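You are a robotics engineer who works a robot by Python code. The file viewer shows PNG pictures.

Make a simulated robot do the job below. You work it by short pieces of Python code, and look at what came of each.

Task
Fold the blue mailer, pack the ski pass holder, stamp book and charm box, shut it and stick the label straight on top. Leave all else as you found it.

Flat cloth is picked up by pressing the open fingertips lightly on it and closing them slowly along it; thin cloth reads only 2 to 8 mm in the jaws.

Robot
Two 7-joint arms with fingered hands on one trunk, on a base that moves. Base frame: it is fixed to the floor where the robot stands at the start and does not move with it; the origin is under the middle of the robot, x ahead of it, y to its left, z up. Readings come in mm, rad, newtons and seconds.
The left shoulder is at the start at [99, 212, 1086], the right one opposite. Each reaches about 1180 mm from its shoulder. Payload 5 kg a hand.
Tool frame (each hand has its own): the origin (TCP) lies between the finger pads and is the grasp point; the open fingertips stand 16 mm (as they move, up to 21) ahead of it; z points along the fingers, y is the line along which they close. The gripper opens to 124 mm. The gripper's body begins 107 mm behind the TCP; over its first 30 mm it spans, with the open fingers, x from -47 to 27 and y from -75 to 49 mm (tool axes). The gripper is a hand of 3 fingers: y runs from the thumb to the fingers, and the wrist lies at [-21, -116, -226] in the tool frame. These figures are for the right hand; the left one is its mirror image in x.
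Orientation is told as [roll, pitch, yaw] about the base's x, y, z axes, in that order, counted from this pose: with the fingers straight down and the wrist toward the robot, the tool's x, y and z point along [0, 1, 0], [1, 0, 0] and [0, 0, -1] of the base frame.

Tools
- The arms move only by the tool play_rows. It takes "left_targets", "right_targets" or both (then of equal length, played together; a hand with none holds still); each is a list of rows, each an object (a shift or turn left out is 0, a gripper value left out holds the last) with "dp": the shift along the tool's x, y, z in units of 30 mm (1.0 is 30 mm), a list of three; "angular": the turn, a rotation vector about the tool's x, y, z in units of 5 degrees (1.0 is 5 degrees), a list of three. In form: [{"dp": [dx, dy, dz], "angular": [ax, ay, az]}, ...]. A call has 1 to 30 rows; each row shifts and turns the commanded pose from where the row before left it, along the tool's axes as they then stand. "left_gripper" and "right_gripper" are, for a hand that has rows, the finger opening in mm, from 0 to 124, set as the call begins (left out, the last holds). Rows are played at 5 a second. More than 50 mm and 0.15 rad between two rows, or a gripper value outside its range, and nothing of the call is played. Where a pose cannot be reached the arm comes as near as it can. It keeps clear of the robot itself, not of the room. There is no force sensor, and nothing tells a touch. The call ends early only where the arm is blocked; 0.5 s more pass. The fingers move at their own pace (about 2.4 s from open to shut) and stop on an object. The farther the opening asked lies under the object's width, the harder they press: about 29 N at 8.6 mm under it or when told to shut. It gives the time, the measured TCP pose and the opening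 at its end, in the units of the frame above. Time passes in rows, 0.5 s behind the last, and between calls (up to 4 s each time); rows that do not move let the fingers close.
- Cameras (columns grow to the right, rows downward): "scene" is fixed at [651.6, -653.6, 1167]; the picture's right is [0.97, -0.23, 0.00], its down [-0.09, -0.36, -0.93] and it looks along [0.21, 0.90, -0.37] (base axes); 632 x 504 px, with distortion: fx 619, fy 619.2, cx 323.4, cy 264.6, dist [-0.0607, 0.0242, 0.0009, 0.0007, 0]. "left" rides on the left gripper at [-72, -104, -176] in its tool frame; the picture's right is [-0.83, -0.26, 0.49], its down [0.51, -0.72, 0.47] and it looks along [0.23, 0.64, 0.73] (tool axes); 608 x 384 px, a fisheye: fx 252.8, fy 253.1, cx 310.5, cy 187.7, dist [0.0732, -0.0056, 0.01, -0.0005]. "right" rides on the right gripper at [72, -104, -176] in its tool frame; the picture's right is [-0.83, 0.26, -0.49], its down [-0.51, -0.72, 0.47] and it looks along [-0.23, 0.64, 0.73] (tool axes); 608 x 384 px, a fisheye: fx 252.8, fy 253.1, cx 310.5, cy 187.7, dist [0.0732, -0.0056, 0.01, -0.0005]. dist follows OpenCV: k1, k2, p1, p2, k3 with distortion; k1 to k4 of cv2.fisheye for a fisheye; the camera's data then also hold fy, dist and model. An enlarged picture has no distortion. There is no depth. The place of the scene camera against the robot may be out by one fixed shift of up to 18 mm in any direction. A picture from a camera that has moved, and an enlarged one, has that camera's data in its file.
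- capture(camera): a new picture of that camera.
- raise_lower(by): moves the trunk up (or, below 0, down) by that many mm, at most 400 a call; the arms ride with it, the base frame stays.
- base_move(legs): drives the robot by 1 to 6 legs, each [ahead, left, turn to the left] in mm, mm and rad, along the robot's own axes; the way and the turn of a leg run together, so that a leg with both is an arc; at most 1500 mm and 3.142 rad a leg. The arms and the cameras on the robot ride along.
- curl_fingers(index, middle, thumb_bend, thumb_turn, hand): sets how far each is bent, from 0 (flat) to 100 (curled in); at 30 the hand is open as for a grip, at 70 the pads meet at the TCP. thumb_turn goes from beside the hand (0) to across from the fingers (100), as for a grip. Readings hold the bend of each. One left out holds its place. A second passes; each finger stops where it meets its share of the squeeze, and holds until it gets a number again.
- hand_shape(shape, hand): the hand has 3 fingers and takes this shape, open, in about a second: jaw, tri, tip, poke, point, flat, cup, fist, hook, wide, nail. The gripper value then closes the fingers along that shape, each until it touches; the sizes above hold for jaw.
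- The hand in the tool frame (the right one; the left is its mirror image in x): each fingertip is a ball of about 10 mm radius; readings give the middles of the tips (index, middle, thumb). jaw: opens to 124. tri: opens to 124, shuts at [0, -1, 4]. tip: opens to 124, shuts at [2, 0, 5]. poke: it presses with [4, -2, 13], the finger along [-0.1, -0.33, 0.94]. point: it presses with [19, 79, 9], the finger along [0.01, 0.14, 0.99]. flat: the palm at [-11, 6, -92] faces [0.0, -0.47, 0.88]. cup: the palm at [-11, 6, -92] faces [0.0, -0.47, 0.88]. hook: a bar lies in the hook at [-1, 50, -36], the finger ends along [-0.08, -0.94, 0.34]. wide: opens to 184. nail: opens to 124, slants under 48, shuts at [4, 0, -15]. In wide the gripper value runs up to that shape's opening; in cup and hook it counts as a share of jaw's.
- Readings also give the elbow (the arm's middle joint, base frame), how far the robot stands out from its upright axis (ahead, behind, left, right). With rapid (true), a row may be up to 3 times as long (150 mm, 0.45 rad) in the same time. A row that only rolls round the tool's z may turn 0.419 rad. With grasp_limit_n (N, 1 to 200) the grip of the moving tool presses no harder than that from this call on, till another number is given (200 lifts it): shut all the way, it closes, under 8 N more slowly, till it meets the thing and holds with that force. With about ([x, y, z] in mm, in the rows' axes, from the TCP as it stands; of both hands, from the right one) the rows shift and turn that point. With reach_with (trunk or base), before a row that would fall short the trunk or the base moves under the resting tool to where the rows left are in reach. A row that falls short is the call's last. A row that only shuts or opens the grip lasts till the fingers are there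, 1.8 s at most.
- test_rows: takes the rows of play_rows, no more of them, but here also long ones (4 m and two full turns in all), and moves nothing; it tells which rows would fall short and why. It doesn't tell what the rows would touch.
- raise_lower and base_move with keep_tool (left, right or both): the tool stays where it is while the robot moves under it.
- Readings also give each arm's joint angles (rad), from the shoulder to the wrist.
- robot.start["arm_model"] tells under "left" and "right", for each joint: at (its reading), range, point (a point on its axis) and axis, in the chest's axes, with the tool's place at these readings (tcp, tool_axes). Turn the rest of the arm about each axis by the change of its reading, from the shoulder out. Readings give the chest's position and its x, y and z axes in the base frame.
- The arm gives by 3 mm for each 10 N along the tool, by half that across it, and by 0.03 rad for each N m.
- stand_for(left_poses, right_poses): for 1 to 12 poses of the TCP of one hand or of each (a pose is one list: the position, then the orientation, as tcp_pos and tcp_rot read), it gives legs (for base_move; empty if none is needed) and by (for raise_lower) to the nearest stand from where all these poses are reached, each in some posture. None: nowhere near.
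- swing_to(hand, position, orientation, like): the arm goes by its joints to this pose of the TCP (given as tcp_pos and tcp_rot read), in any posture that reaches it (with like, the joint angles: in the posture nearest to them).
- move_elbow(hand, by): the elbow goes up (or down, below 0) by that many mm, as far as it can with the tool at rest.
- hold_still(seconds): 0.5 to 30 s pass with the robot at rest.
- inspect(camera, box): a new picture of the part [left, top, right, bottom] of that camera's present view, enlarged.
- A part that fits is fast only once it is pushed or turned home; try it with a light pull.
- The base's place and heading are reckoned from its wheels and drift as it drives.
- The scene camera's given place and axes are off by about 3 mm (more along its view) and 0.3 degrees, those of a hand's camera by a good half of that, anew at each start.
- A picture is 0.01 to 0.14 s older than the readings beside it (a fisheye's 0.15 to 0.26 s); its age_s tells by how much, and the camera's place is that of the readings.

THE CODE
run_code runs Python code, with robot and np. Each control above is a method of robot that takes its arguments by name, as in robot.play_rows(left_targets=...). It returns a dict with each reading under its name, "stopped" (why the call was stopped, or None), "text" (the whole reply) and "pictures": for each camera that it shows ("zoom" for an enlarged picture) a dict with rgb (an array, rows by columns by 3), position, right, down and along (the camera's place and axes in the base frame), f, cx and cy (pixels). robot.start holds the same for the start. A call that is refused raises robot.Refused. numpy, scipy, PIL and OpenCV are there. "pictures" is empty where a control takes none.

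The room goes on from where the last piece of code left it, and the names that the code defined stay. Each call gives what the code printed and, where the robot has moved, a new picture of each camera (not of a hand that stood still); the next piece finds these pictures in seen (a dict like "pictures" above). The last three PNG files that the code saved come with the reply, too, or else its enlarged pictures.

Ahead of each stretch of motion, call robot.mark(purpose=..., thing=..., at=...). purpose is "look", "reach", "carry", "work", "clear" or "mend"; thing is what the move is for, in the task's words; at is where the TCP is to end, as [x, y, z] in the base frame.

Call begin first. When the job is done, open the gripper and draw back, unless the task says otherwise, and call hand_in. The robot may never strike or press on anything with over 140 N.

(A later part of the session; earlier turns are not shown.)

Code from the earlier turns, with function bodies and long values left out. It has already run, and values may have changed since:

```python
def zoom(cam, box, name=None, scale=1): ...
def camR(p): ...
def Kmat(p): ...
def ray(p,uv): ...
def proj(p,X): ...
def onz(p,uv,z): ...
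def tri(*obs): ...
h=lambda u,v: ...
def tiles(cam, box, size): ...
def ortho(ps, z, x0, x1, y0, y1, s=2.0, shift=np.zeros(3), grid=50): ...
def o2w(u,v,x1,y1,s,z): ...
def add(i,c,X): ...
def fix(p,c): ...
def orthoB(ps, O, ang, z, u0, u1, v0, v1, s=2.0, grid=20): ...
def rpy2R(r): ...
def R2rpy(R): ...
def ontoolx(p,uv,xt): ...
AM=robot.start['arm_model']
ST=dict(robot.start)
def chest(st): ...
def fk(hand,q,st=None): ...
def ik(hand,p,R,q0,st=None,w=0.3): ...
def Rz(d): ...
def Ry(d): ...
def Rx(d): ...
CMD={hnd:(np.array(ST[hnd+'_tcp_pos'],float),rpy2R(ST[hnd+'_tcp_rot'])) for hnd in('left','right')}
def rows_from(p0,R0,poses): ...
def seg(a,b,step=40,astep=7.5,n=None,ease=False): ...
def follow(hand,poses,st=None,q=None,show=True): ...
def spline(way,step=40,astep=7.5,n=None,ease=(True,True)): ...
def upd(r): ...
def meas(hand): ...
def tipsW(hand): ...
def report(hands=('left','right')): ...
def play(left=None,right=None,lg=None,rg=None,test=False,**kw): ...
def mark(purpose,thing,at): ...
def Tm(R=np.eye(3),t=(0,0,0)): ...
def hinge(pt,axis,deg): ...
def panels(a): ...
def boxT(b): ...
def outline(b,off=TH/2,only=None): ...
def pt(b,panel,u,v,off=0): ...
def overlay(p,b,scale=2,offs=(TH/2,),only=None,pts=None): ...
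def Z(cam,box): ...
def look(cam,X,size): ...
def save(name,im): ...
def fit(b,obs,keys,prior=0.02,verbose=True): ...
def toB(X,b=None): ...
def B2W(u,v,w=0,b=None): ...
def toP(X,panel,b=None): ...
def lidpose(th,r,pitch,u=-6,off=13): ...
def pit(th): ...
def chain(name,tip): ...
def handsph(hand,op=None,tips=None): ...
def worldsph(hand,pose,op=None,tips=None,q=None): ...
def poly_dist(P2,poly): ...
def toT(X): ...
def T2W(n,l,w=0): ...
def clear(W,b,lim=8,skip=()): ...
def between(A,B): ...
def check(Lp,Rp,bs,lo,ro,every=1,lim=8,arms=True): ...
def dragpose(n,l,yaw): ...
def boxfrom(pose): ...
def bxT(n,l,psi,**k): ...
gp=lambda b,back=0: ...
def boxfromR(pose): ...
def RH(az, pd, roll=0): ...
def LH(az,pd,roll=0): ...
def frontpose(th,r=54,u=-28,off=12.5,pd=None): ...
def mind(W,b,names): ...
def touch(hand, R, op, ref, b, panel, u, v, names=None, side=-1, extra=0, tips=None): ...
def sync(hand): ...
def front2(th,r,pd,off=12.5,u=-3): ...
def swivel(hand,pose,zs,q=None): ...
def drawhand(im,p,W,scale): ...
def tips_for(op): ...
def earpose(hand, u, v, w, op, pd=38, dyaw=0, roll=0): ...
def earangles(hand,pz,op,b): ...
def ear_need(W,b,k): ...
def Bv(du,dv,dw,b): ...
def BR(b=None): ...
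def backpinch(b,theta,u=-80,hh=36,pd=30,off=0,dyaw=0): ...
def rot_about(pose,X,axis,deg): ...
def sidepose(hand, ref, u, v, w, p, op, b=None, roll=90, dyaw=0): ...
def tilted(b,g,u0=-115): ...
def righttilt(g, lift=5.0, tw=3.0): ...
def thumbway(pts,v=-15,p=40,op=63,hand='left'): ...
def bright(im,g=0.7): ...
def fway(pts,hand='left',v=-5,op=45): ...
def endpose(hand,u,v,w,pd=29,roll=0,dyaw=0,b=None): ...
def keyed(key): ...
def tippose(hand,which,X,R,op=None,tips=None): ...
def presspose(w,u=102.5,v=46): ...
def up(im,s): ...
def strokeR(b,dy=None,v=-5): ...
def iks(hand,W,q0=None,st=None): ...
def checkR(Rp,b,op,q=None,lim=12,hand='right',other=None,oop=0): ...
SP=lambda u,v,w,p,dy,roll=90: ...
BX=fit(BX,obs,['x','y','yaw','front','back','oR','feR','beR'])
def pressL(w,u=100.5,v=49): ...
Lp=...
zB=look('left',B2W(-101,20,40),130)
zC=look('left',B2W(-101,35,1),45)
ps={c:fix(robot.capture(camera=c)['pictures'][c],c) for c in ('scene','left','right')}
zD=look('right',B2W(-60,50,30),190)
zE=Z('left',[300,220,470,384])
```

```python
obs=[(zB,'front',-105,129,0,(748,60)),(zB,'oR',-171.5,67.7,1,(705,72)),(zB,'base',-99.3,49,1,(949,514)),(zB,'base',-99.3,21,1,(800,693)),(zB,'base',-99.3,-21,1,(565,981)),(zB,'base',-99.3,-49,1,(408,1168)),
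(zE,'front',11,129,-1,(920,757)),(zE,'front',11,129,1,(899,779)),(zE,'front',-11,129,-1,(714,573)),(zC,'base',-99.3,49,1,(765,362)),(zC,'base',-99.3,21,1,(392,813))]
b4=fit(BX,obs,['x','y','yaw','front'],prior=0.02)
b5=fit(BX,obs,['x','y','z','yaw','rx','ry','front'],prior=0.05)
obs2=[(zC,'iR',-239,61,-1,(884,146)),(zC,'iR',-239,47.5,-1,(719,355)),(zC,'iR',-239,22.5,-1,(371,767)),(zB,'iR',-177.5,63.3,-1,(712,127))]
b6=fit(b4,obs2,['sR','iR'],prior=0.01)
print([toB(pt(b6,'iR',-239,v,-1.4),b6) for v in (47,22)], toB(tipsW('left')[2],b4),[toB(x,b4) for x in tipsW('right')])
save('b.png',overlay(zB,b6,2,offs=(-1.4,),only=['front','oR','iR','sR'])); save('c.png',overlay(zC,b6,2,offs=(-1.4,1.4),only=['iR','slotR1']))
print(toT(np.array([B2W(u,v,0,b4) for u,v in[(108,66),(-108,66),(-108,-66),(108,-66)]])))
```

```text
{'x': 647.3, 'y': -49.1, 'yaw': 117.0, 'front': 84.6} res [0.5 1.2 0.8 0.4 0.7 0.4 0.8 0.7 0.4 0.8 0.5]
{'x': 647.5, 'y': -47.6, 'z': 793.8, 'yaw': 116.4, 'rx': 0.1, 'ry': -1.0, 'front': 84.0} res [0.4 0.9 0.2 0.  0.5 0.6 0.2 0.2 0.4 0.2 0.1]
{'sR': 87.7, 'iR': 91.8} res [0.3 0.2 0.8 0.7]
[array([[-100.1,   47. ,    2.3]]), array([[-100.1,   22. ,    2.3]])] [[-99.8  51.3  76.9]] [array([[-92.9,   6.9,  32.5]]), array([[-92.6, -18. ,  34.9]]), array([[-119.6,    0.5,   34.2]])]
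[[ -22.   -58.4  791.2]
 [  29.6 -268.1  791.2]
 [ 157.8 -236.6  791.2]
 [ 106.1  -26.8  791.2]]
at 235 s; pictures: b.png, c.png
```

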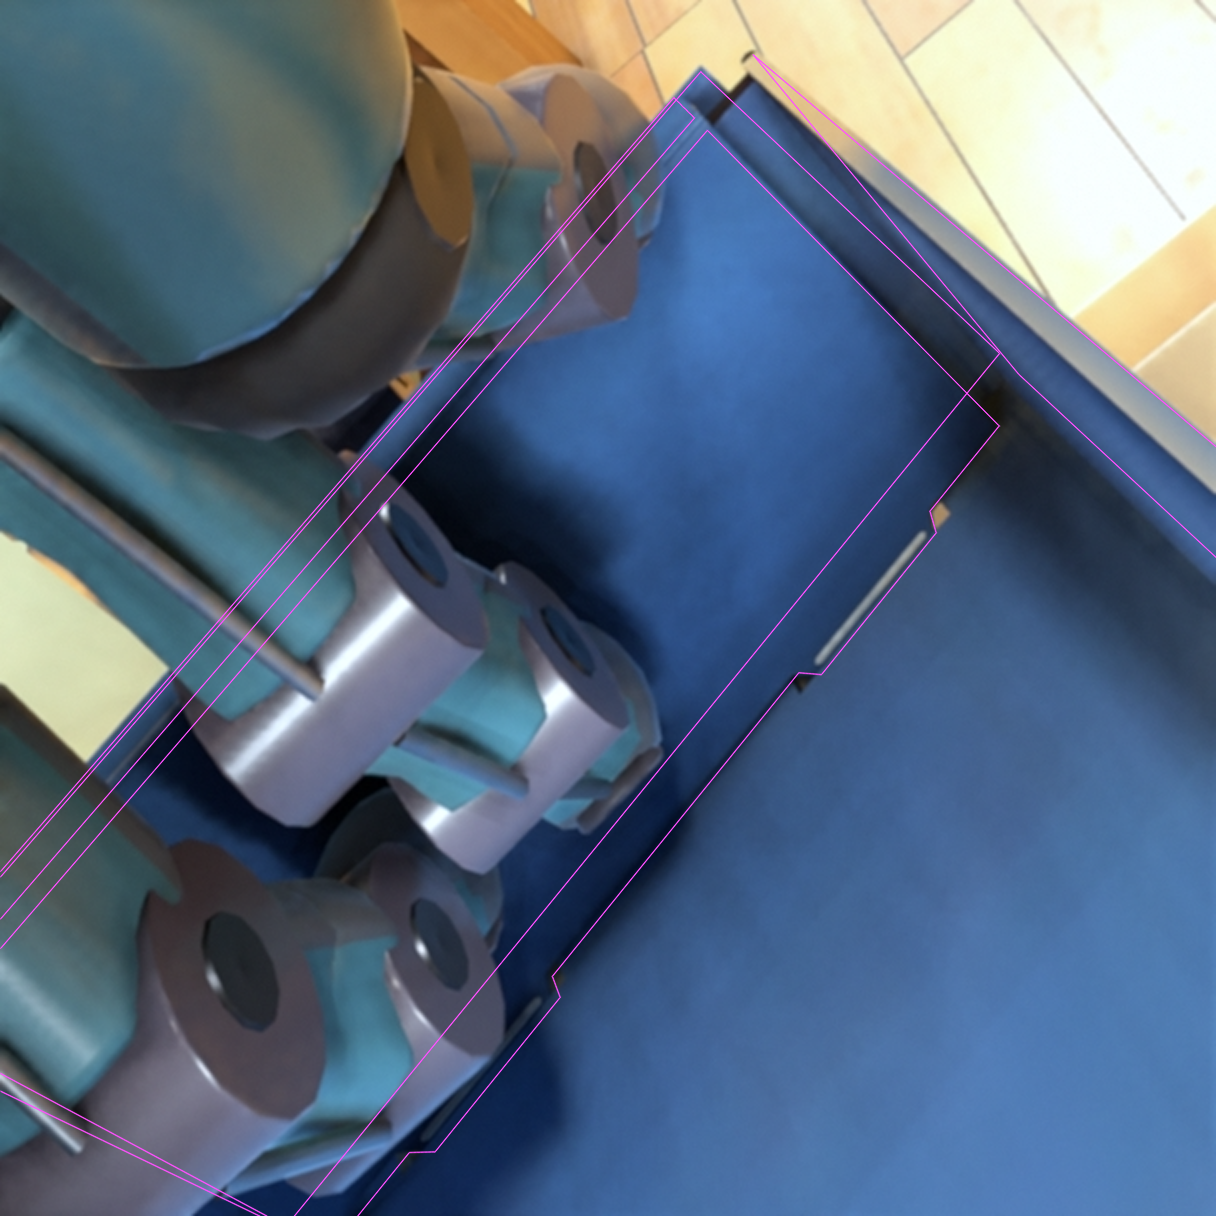

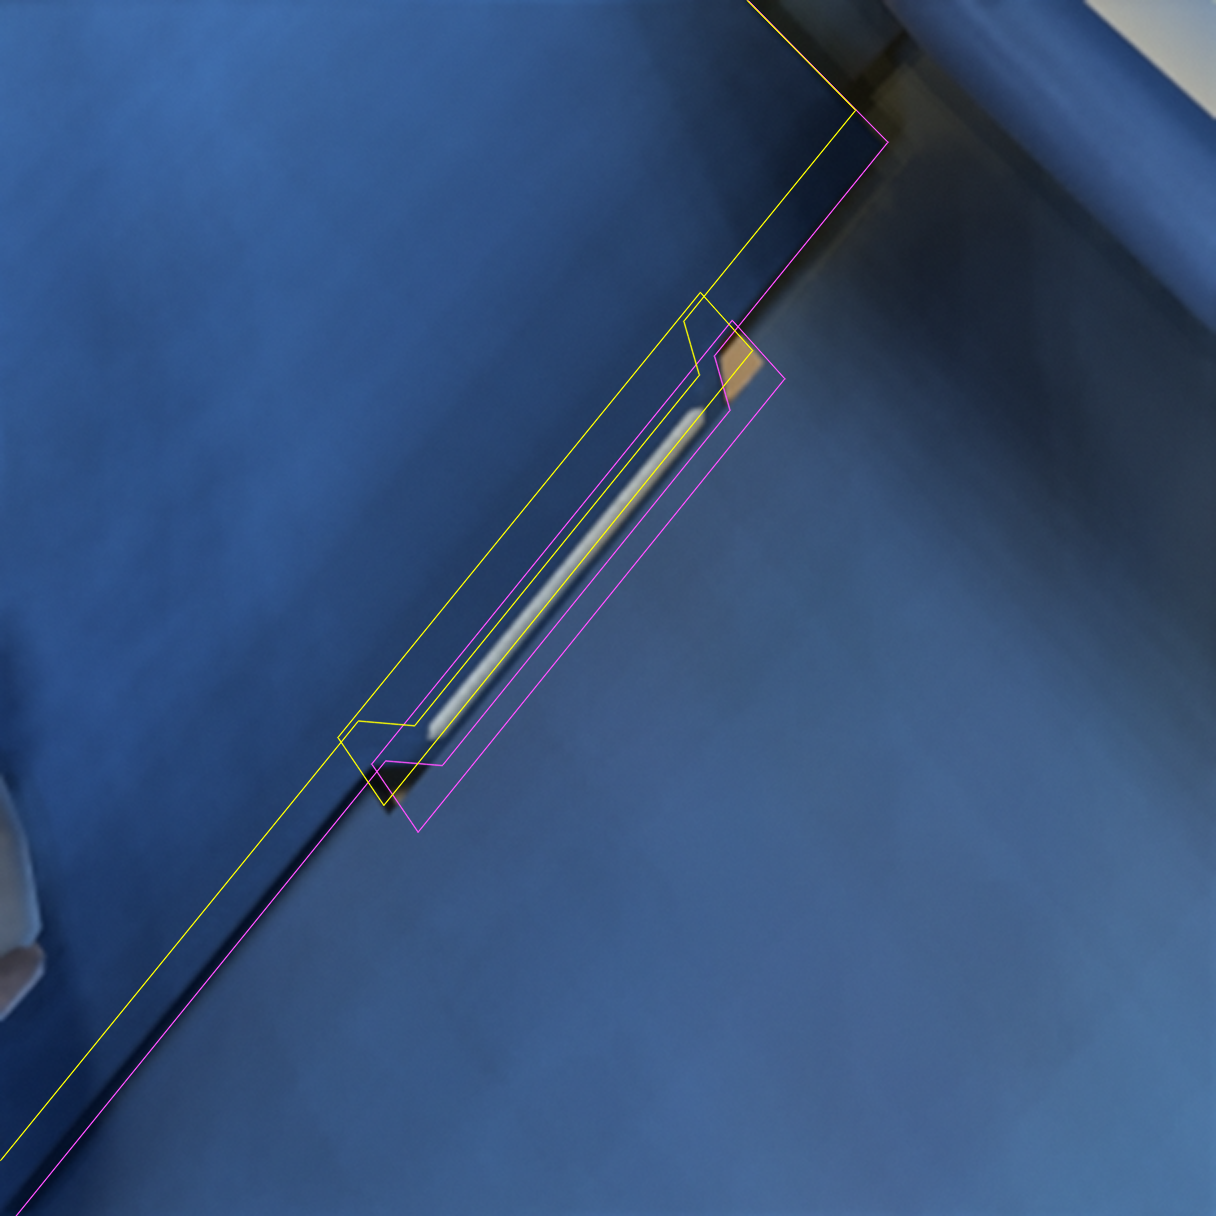

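```python
BX=dict(b4,sR=84,iR=95,sL=82,iL=97)
def wingpose(hand,b,d=36,s=88,mis=0,tilt=15,lean=0):
    # pinch of the wing from its top edge: thumb on the outer face; mis = hand turned ahead of the wing about the hinge; tilt = hand leaning toward the wing's free edge
    sg=1 if hand=='left' else -1; k='wL' if sg>0 else 'wR'
    M=boxT(b)@panels(b)[k][0]; X=pt(b,k,sg*(97+d),-(129+s))
    dep=M[:3,0]*sg; upv=-M[:3,1]; nin=M[:3,2]
    c,s_=np.cos(np.radians(mis)),np.sin(np.radians(mis)); dep,nin=c*dep+s_*nin,c*nin-s_*dep
    z=-(np.cos(np.radians(tilt))*upv+np.sin(np.radians(tilt))*dep); y=nin
    c,s_=np.cos(np.radians(lean)),np.sin(np.radians(lean)); z,y=c*z+s_*y,c*y-s_*z
    R=np.c_[np.cross(y,z),y,z]
    return X-R@np.array([sg*2.,0,4.5]),R
loR,hiR=np.array(AM['right']['range']).T
for (x,y,yw) in ((680,0,92),(660,20,100),(700,0,90)):
  b=dict(BX,x=x,y=y,yaw=yw); print('box',x,y,yw,toT(np.array([B2W(u,v,0,b) for u,v in[(108,66),(-108,66)]]))[:,:2].round().tolist())
  for tilt in (15,30):
    for hand in ('left','right'):
        q=np.array(ST[hand+'_joint angles']); s=''
        for wa,mis,ld in ((95,0,48),(95,0,0),(60,0,0),(30,0,0),(0,20,0),(0,0,0)):
            bb=dict(b,wL=wa,wR=wa,lid=ld); P=wingpose(hand,bb,mis=mis,tilt=tilt)
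            q,e=ik(hand,*P,q); print('  ',tilt,hand,wa,mis,ld,q.round(1),'e%.0f'%e,fk(hand,q)[2][3].round(),{k:v for k,v in clear(worldsph(hand,P,0,q=q),bb,6).items() if k[0]!='w'})
```

```text
box 680 0 92 [[67.0, 12.0], [25.0, -200.0]]
   15 left 95 0 48 [ 1.1  0.9 -0.9  2.3 -2.8  0.8  2.7] e0 [258. 582. 962.] {}
   15 left 95 0 0 [ 1.5  0.7 -0.8  1.8 -1.8  1.4  2.5] e0 [ 404.  495. 1002.] {}
   15 left 60 0 0 [ 1.5  0.6 -0.8  1.6 -1.4  1.6  1.9] e0 [ 427.  473. 1010.] {}
   15 left 30 0 0 [ 1.6  0.5 -0.8  1.3 -1.3  2.   1.4] e0 [ 466.  424. 1024.] {}
   15 left 0 20 0 [ 1.7  0.5 -1.   1.2 -1.2  2.   1.1] e0 [ 487.  416. 1065.] {}
   15 left 0 0 0 [ 1.9  0.5 -1.4  1.1 -1.   2.   0.7] e0 [ 513.  406. 1155.] {}
   15 right 95 0 48 [ 1.   0.9 -0.9  2.3  0.5 -0.7 -0.6] e0 [ 251. -583.  964.] {}
   15 right 95 0 0 [ 1.5  0.7 -0.8  1.8  1.4 -1.4 -0.7] e0 [ 410. -483.  999.] {}
   15 right 60 0 0 [ 1.5  0.6 -0.8  1.5  1.7 -1.7 -1.3] e0 [ 437. -456. 1009.] {}
   15 right 30 0 0 [ 1.6  0.5 -0.8  1.3  1.8 -2.  -1.8] e0 [ 476. -409. 1034.] {}
   15 right 0 20 0 [ 1.8  0.5 -1.1  1.1  1.9 -2.  -2.1] e0 [ 498. -406. 1090.] {}
   15 right 0 0 0 [ 2.   0.4 -1.6  1.   2.2 -2.  -2.5] e0 [ 523. -385. 1180.] {}
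   30 left 95 0 48 [ 0.6  0.6 -0.5  2.3 -2.9  0.7  2.2] e0 [145. 483. 820.] {}
   30 left 95 0 0 [ 1.2  0.5 -0.4  2.  -2.1  1.6  2.4] e0 [365. 414. 884.] {}
   30 left 60 0 0 [ 1.2  0.5 -0.4  1.8 -1.7  1.7  1.7] e0 [384. 423. 907.] {}
   30 left 30 0 0 [ 1.4  0.4 -0.4  1.5 -1.5  2.   1.3] e0 [431. 397. 944.] {}
   30 left 0 20 0 [ 1.5  0.5 -0.6  1.3 -1.3  2.   1.1] e0 [456. 415. 996.] {}
   30 left 0 0 0 [ 1.8  0.5 -1.2  1.1 -1.   2.   0.7] e0 [ 492.  428. 1101.] {}
   30 right 95 0 48 [ 0.9  0.9 -0.8  2.3  0.  -0.5 -0.4] e0 [ 216. -580.  938.] {}
   30 right 95 0 0 [ 1.4  0.7 -0.7  2.   1.2 -1.3 -0.7] e0 [ 379. -500.  975.] {}
   30 right 60 0 0 [ 1.4  0.7 -0.7  1.7  1.7 -1.5 -1.5] e0 [ 395. -492.  986.] {}
   30 right 30 0 0 [ 1.5  0.5 -0.7  1.4  1.9 -1.9 -2. ] e0 [ 444. -439. 1002.] {}
   30 right 0 20 0 [ 1.6  0.5 -0.7  1.2  1.9 -2.  -2.2] e0 [ 469. -412. 1022.] {}
   30 right 0 0 0 [ 1.9  0.5 -1.3  1.   2.2 -2.  -2.6] e0 [ 506. -412. 1133.] {}
box 660 20 100 [[36.0, 28.0], [24.0, -187.0]]
   15 left 95 0 48 [ 0.7  0.7 -0.6  2.4 -2.9  1.   2.6] e0 [189. 524. 862.] {}
   15 left 95 0 0 [ 1.2  0.6 -0.5  2.  -2.   1.6  2.6] e0 [368. 462. 921.] {}
   15 left 60 0 0 [ 1.3  0.6 -0.4  1.8 -1.6  1.8  2. ] e0 [386. 456. 935.] {}
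   15 left 30 0 0 [ 1.4  0.5 -0.5  1.5 -1.4  2.   1.6] e0 [425. 436. 966.] {}
   15 left 0 20 0 [ 1.5  0.6 -0.7  1.4 -1.3  2.   1.3] e0 [ 445.  450. 1013.] {}
   15 left 0 0 0 [ 1.8  0.6 -1.2  1.3 -1.1  2.   1. ] e0 [ 473.  460. 1099.] {}
   15 right 95 0 48 [ 1.1  1.  -0.9  2.3  0.7 -0.6 -0.8] e0 [ 255. -585.  969.] {}
   15 right 95 0 0 [ 1.5  0.6 -0.8  1.8  1.5 -1.5 -0.8] e0 [ 425. -466. 1001.] {}
   15 right 60 0 0 [ 1.5  0.5 -0.8  1.5  1.8 -1.7 -1.4] e0 [ 454. -432. 1013.] {}
   15 right 30 0 0 [ 1.7  0.5 -1.   1.2  1.9 -2.  -1.9] e0 [ 494. -393. 1060.] {}
   15 right 0 20 0 [ 1.8  0.4 -1.2  1.1  2.  -2.  -2.2] e0 [ 515. -381. 1117.] {}
   15 right 0 0 0 [ 2.1  0.4 -1.7  1.   2.2 -2.  -2.6] e0 [ 536. -349. 1204.] {}
   30 left 95 0 48 [ 0.4  0.3 -0.2  2.4 -2.9  0.8  1.8] e0 [ 49. 328. 745.] {}
   30 left 95 0 0 [ 1.   0.2 -0.1  2.1 -2.4  1.8  2.3] e0 [331. 312. 815.] {}
   30 left 60 0 0 [ 1.1  0.3 -0.1  1.9 -1.9  1.9  1.8] e0 [352. 343. 839.] {}
   30 left 30 0 0 [ 1.2  0.4 -0.3  1.6 -1.5  2.   1.4] e0 [389. 408. 902.] {}
   30 left 0 20 0 [ 1.3  0.5 -0.4  1.5 -1.4  2.   1.2] e0 [411. 434. 946.] {}
   30 left 0 0 0 [ 1.6  0.6 -0.9  1.3 -1.1  2.   0.9] e0 [ 444.  468. 1036.] {}
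   30 right 95 0 48 [ 0.9  0.9 -0.8  2.3  0.3 -0.4 -0.7] e0 [ 215. -582.  940.] {}
   30 right 95 0 0 [ 1.4  0.7 -0.7  1.9  1.3 -1.3 -0.9] e0 [ 391. -483.  971.] {}
   30 right 60 0 0 [ 1.4  0.6 -0.7  1.7  1.7 -1.6 -1.6] e0 [ 414. -465.  984.] {}
   30 right 30 0 0 [ 1.5  0.5 -0.7  1.3  1.8 -2.  -2. ] e0 [ 463. -407. 1004.] {}
   30 right 0 20 0 [ 1.7  0.5 -0.9  1.2  1.9 -2.  -2.3] e0 [ 490. -396. 1051.] {}
   30 right 0 0 0 [ 2.   0.4 -1.6  1.   2.3 -2.  -2.8] e0 [ 525. -376. 1168.] {}
box 700 0 90 [[91.0, 9.0], [41.0, -202.0]]
   15 left 95 0 48 [ 1.1  0.9 -0.9  2.3 -2.7  0.7  2.6] e0 [262. 574. 954.] {}
   15 left 95 0 0 [ 1.5  0.6 -0.8  1.8 -1.7  1.4  2.5] e0 [417. 477. 998.] {}
   15 left 60 0 0 [ 1.5  0.6 -0.7  1.5 -1.4  1.7  1.8] e0 [ 443.  451. 1010.] {}
   15 left 30 0 0 [ 1.6  0.5 -0.8  1.2 -1.4  2.   1.3] e0 [ 482.  402. 1036.] {}
   15 left 0 20 0 [ 1.8  0.5 -1.1  1.1 -1.2  2.   1. ] e0 [ 503.  398. 1092.] {}
   15 left 0 0 0 [ 2.   0.4 -1.6  1.  -1.   2.   0.6] e0 [ 527.  376. 1183.] {}
   15 right 95 0 48 [ 1.1  0.9 -0.8  2.3  0.5 -0.7 -0.6] e0 [ 261. -573.  956.] {}
   15 right 95 0 0 [ 1.5  0.6 -0.8  1.8  1.4 -1.4 -0.7] e0 [ 416. -476.  999.] {}
   15 right 60 0 0 [ 1.5  0.6 -0.7  1.5  1.7 -1.7 -1.3] e0 [ 442. -450. 1011.] {}
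   15 right 30 0 0 [ 1.6  0.5 -0.8  1.2  1.8 -2.  -1.9] e0 [ 481. -402. 1037.] {}
   15 right 0 20 0 [ 1.8  0.5 -1.1  1.1  1.9 -2.  -2.1] e0 [ 503. -397. 1093.] {}
   15 right 0 0 0 [ 2.   0.4 -1.6  1.   2.2 -2.  -2.5] e0 [ 527. -375. 1183.] {}
   30 left 95 0 48 [ 0.7  0.7 -0.6  2.3 -2.9  0.6  2.3] e0 [184. 520. 857.] {}
   30 left 95 0 0 [ 1.2  0.5 -0.5  1.9 -2.1  1.5  2.3] e0 [381. 440. 916.] {}
   30 left 60 0 0 [ 1.3  0.5 -0.5  1.7 -1.6  1.6  1.7] e0 [401. 439. 937.] {}
   30 left 30 0 0 [ 1.4  0.4 -0.5  1.3 -1.5  2.   1.2] e0 [449. 396. 969.] {}
   30 left 0 20 0 [ 1.6  0.5 -0.7  1.2 -1.3  2.   1. ] e0 [ 475.  405. 1023.] {}
   30 left 0 0 0 [ 1.9  0.5 -1.3  1.  -1.   2.   0.5] e0 [ 511.  404. 1135.] {'sheet:wrist': 12}
   30 right 95 0 48 [ 0.9  0.9 -0.8  2.3  0.  -0.6 -0.4] e0 [ 227. -570.  930.] {}
   30 right 95 0 0 [ 1.4  0.7 -0.7  1.9  1.2 -1.3 -0.7] e0 [ 385. -493.  976.] {}
   30 right 60 0 0 [ 1.4  0.7 -0.7  1.7  1.7 -1.5 -1.5] e0 [ 400. -486.  987.] {}
   30 right 30 0 0 [ 1.5  0.5 -0.7  1.3  1.8 -1.9 -2. ] e0 [ 449. -434. 1006.] {}
   30 right 0 20 0 [ 1.6  0.5 -0.7  1.2  1.8 -2.  -2.2] e0 [ 474. -404. 1024.] {}
   30 right 0 0 0 [ 1.9  0.5 -1.4  1.   2.2 -2.  -2.6] e0 [ 510. -403. 1136.] {}
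at 235 s; pictures: none, as the robot has not moved
```

```python
BN=dict(BX,x=682.,y=5.,yaw=92.)
def moved(pose,b0,b1):
    T=boxT(b1)@np.linalg.inv(boxT(b0)); return T[:3,:3]@pose[0]+T[:3,3],T[:3,:3]@pose[1]
pr,Rr=CMD['right']; P0=(pr+[0,0,3.5],Rr)
n=9; ss=(1-np.cos(np.linspace(0,np.pi,n+1)[1:]))/2
def binterp(b0,b1,s): return {k:b0[k]*(1-s)+b1.get(k,b0[k])*s for k in b0}
bs=[BX]*4+[binterp(BX,BN,s) for s in ss]
Rp=[CMD['right'],CMD['right'],P0,P0]+[moved(P0,BX,b) for b in bs[4:]]
pl,Rl=CMD['left']
Lend=(np.array([560,130,965.]),LH(-72,62,95))
Lp=spline([CMD['left'],(pl+Bv(2,4,22,BX),Rl),(pl+Bv(50,35,62,BX),Rl),Lend],step=34,astep=6); print(len(Lp),len(Rp))
ql=np.array(ST['left_joint angles']); qr=np.array(ST['right_joint angles'])
for i in range(max(len(Lp),len(Rp))):
    a=Lp[min(i,len(Lp)-1)]; c=Rp[min(i,len(Rp)-1)]; b=bs[min(i,len(bs)-1)]
    ql,e1=ik('left',*a,ql); qr,e2=ik('right',*c,qr); A=worldsph('left',a,40,q=ql); B=worldsph('right',c,8,q=qr)
    print(i,clear(A,b,15),between(A,B),ql.round(1),qr.round(1),round(e1),round(e2))
play(left=Lp,right=Rp,test=True)
```

```text
13 13
0 {'tuck:wrist': 3, 'feR:thumb': 14, 'oR:thumb': 13, 'sR:thumb': 11, 'iR:thumb': 11} (17, 'thumb', 'index') [ 1.3  0.4 -1.   1.8 -1.7  0.9  2.5] [ 1.4  0.7 -0.9  1.6  1.7 -1.5 -1.2] 0 0
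1 {} (32, 'thumb', 'palm') [ 1.3  0.4 -1.   1.9 -1.8  0.9  2.6] [ 1.4  0.7 -0.9  1.6  1.7 -1.5 -1.2] 0 0
2 {} (54, 'thumb', 'palm') [ 1.3  0.5 -1.   2.  -1.8  0.9  2.6] [ 1.4  0.7 -0.8  1.6  1.7 -1.6 -1.2] 0 0
3 {} (59, 'middle', 'palm') [ 1.3  0.6 -0.9  2.1 -1.8  0.9  2.7] [ 1.4  0.7 -0.8  1.6  1.7 -1.6 -1.2] 0 0
4 {} (60, 'middle', 'palm') [ 1.3  0.6 -0.9  2.1 -1.8  0.9  2.7] [ 1.4  0.7 -0.8  1.6  1.7 -1.5 -1.2] 0 0
5 {} (69, 'middle', 'palm') [ 1.3  0.7 -0.9  2.2 -1.7  0.9  2.7] [ 1.4  0.7 -0.8  1.6  1.7 -1.5 -1.2] 0 0
6 {} (83, 'middle', 'palm') [ 1.3  0.8 -0.8  2.2 -1.7  0.8  2.7] [ 1.4  0.7 -0.8  1.6  1.7 -1.5 -1.1] 0 0
7 {} (100, 'middle', 'palm') [ 1.2  0.9 -0.8  2.2 -1.6  0.8  2.7] [ 1.4  0.7 -0.8  1.7  1.6 -1.4 -1. ] 0 0
8 {} (117, 'middle', 'index') [ 1.2  0.9 -0.8  2.2 -1.5  0.8  2.6] [ 1.3  0.7 -0.9  1.7  1.6 -1.4 -0.9] 0 0
9 {} (135, 'middle', 'index') [ 1.2  1.  -0.8  2.2 -1.4  0.8  2.6] [ 1.3  0.7 -0.9  1.7  1.6 -1.3 -0.9] 0 0
10 {} (156, 'middle', 'index') [ 1.2  1.1 -0.8  2.2 -1.3  0.7  2.5] [ 1.3  0.7 -0.9  1.7  1.5 -1.3 -0.8] 0 0
11 {} (172, 'middle', 'index') [ 1.2  1.2 -0.7  2.2 -1.3  0.7  2.4] [ 1.3  0.7 -0.9  1.8  1.5 -1.3 -0.7] 0 0
12 {} (180, 'middle', 'index') [ 1.1  1.2 -0.7  2.2 -1.2  0.7  2.4] [ 1.3  0.7 -0.9  1.8  1.5 -1.3 -0.7] 0 0
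every row is in reach
left fingertips at the last pose, as now bent (base frame): [[559.0, 100.0, 974.0], [581.0, 107.0, 974.0], [556.0, 152.0, 949.0]]
right fingertips at the last pose, as now bent (base frame): [[678.0, -89.0, 824.0], [703.0, -88.0, 826.0], [685.0, -115.0, 825.0]]
at 235 s; pictures: scene
```

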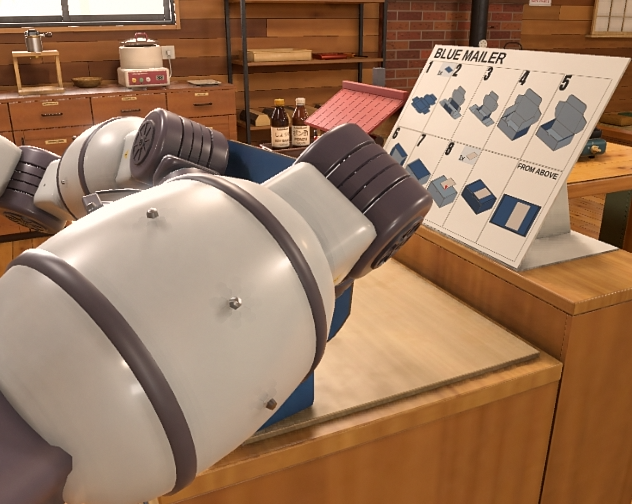

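```python
B0=dict(BX,x=657.3,y=-44.8,yaw=110.)
bs=[BX]*4+[binterp(B0,BN,s) for s in ss]
Rp=[CMD['right'],CMD['right'],P0,P0]+[moved(P0,B0,b) for b in bs[4:]]
Lend=(np.array([600,190,965.]),LH(-70,64,95))
Lp=spline([CMD['left'],(pl+Bv(2,6,22,BX),Rl),(pl+Bv(50,40,62,BX),Rl),(np.array([565,40,960.]),LH(-70,62,98)),Lend],step=40,astep=6); print(len(Lp),len(Rp))
ql=np.array(ST['left_joint angles']); ok=True
for i in range(max(len(Lp),len(Rp))):
    a=Lp[min(i,len(Lp)-1)]; c=Rp[min(i,len(Rp)-1)]; b=bs[min(i,len(bs)-1)]
    ql,e1=ik('left',*a,ql); A=worldsph('left',a,40,q=ql); B=worldsph('right',c,8)
    cl=clear(A,b,15)
    if i>0 and (cl or between(A,B)[0]<20 or e1>1): ok=False; print(i,cl,between(A,B),e1)
if ok:
    mark('carry','blue mailer: slide it fully onto the mat',Rp[-1][0])
    r=play(left=Lp,right=Rp,rg=0,grasp_limit_n=200)
    report(); BX=dict(BN)
    zB=look('left',B2W(-20,0,30),200); save('b.png',overlay(zB,BX,2,only=['base','front','oR','oL','back']))
    zC=look('left',B2W(-101,0,1),70); save('c.png',up(zC['rgb'],2))
```

```text
13 13
left tcp [600.6 191.3 965.7] err [0.6 1.3 0.7] roterr [ 0.1  0.  -0.1] open 41.2 wide bend [57.0, 57.0, 57.0, 100.0] 
   tips [[-7.8, 30.2, 5.2], [15.2, 28.1, 5.2], [0.1, -31.1, 3.7]] elbow [206.0, 645.4, 1049.2] q [1.031, 1.169, -0.541, 2.091, -1.166, 0.866, 2.304]
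right tcp [ 689.1 -102.   829.2] err [ 1.4 -1.   1.5] roterr [-0.  -0.1  0.1] open 7.5 wide bend [68.0, 69.0, 68.0, 100.0] 
   tips [[10.2, 11.8, 5.3], [-15.9, 13.5, 3.0], [2.2, -11.1, 1.8]] elbow [373.5, -495.2, 962.7] q [1.326, 0.689, -0.836, 1.716, 1.539, -1.356, -0.857]
t 238.3 stopped None chest [60.5, -0.8, 1220.9]
at 238 s; pictures: scene, right, left, b.png, c.png
```

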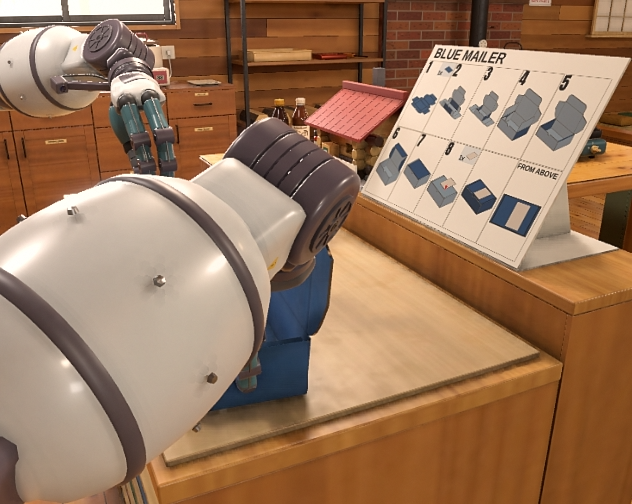

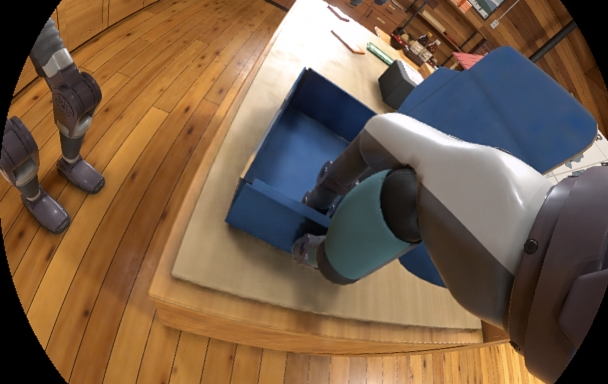

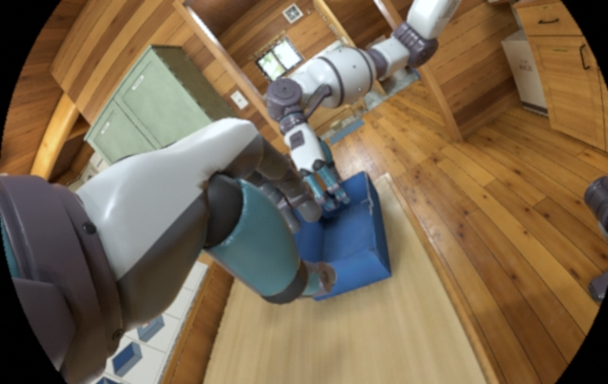

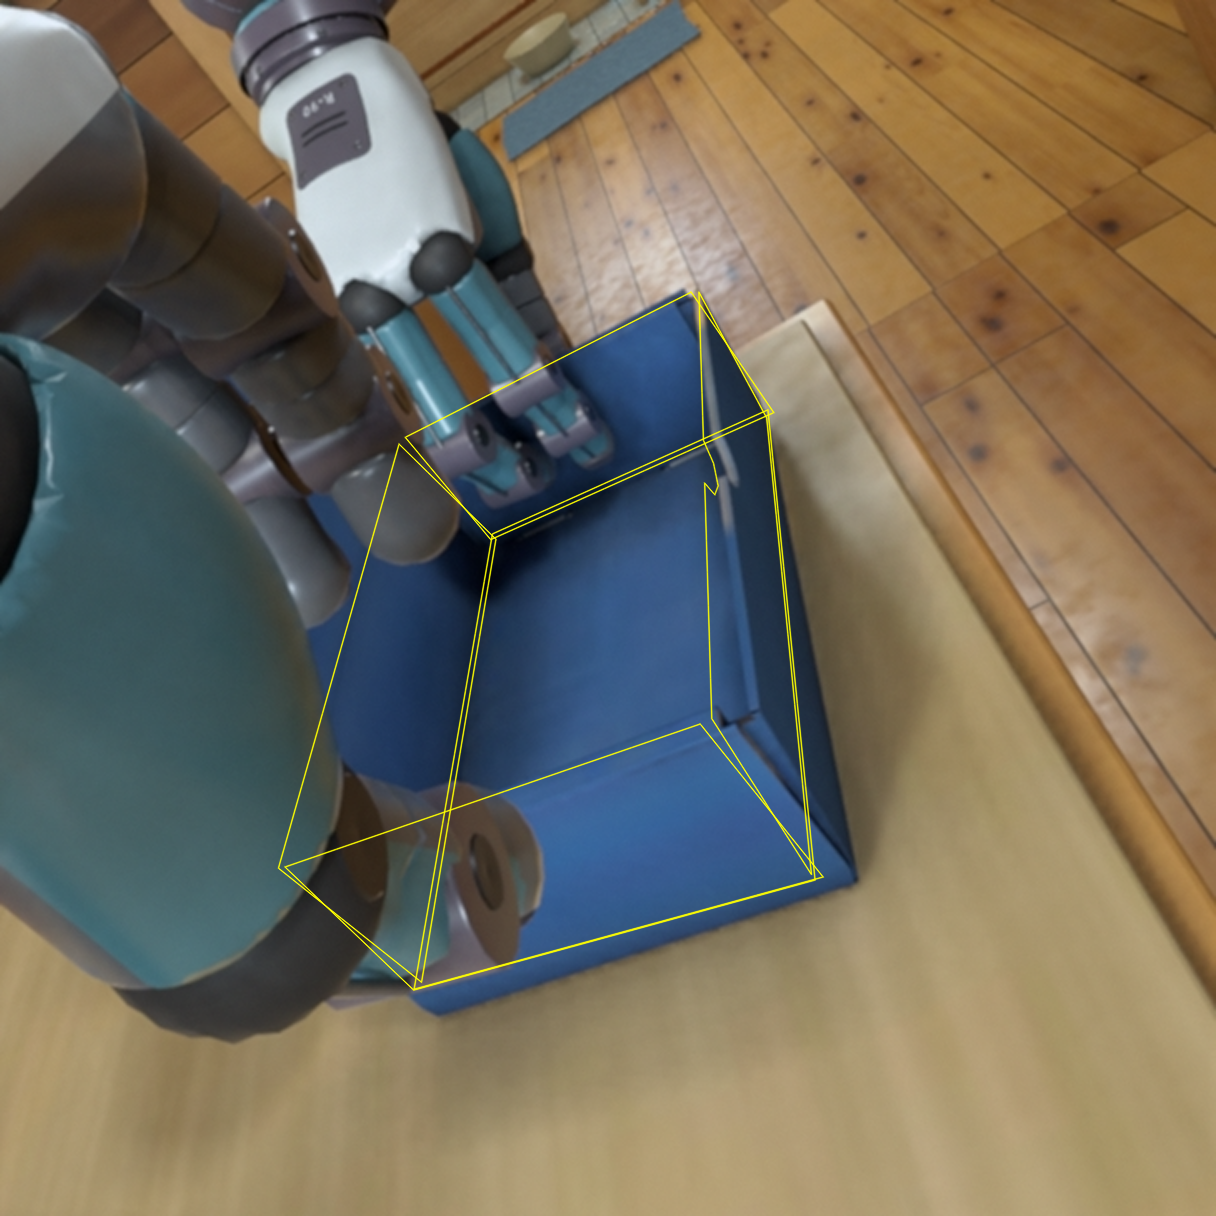

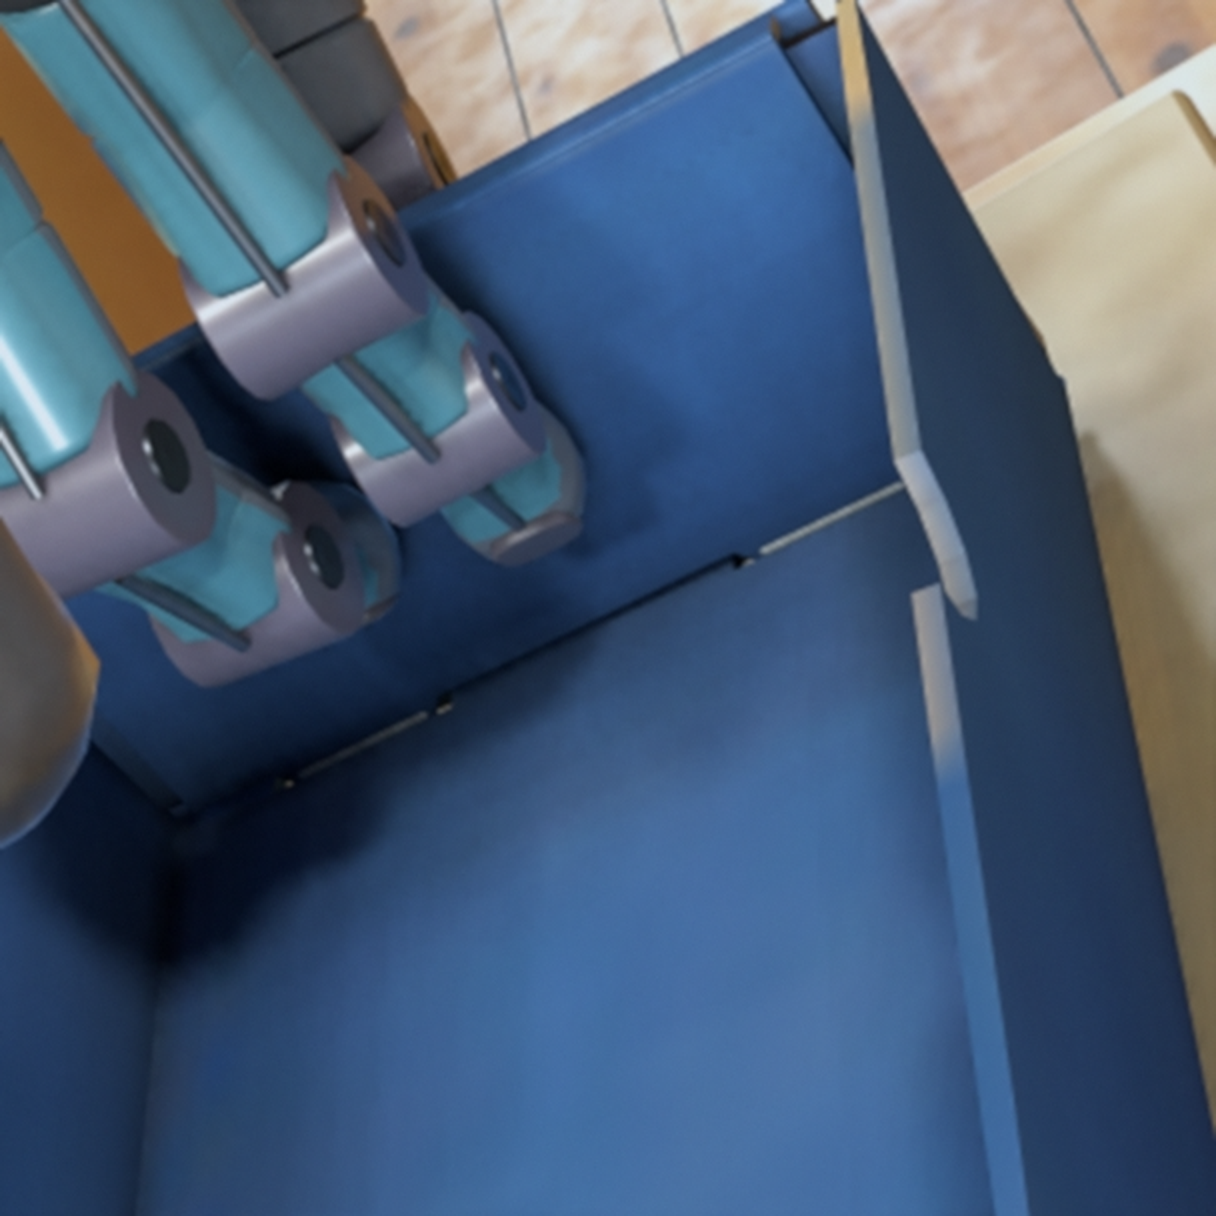

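```python
mark('work','blue mailer: check that the right tabs hold',CMD['right'][0])
r=play(right=[CMD['right']]*2,rg=30)
report(('right',))
zB=look('left',B2W(-20,0,30),200); save('b.png',up(zB['rgb'],2))
zC=look('left',B2W(-101,0,1),64); save('c.png',up(zC['rgb'],2))
zR=look('right',B2W(20,20,30),200); save('a.png',up(zR['rgb'],2))
```

```text
right tcp [ 689.2 -102.1  829.1] err [ 1.5 -1.1  1.4] roterr [-0.  -0.1  0.1] open 29.9 wide bend [60.0, 60.0, 60.0, 100.0] 
   tips [[8.8, 25.2, 5.1], [-14.0, 25.6, 5.3], [1.2, -26.0, 4.3]] elbow [373.5, -495.2, 962.7] q [1.326, 0.689, -0.836, 1.716, 1.539, -1.354, -0.857]
t 239.9 stopped None chest [60.6, -0.9, 1220.9]
at 240 s; pictures: scene, right, b.png, c.png, a.png
```

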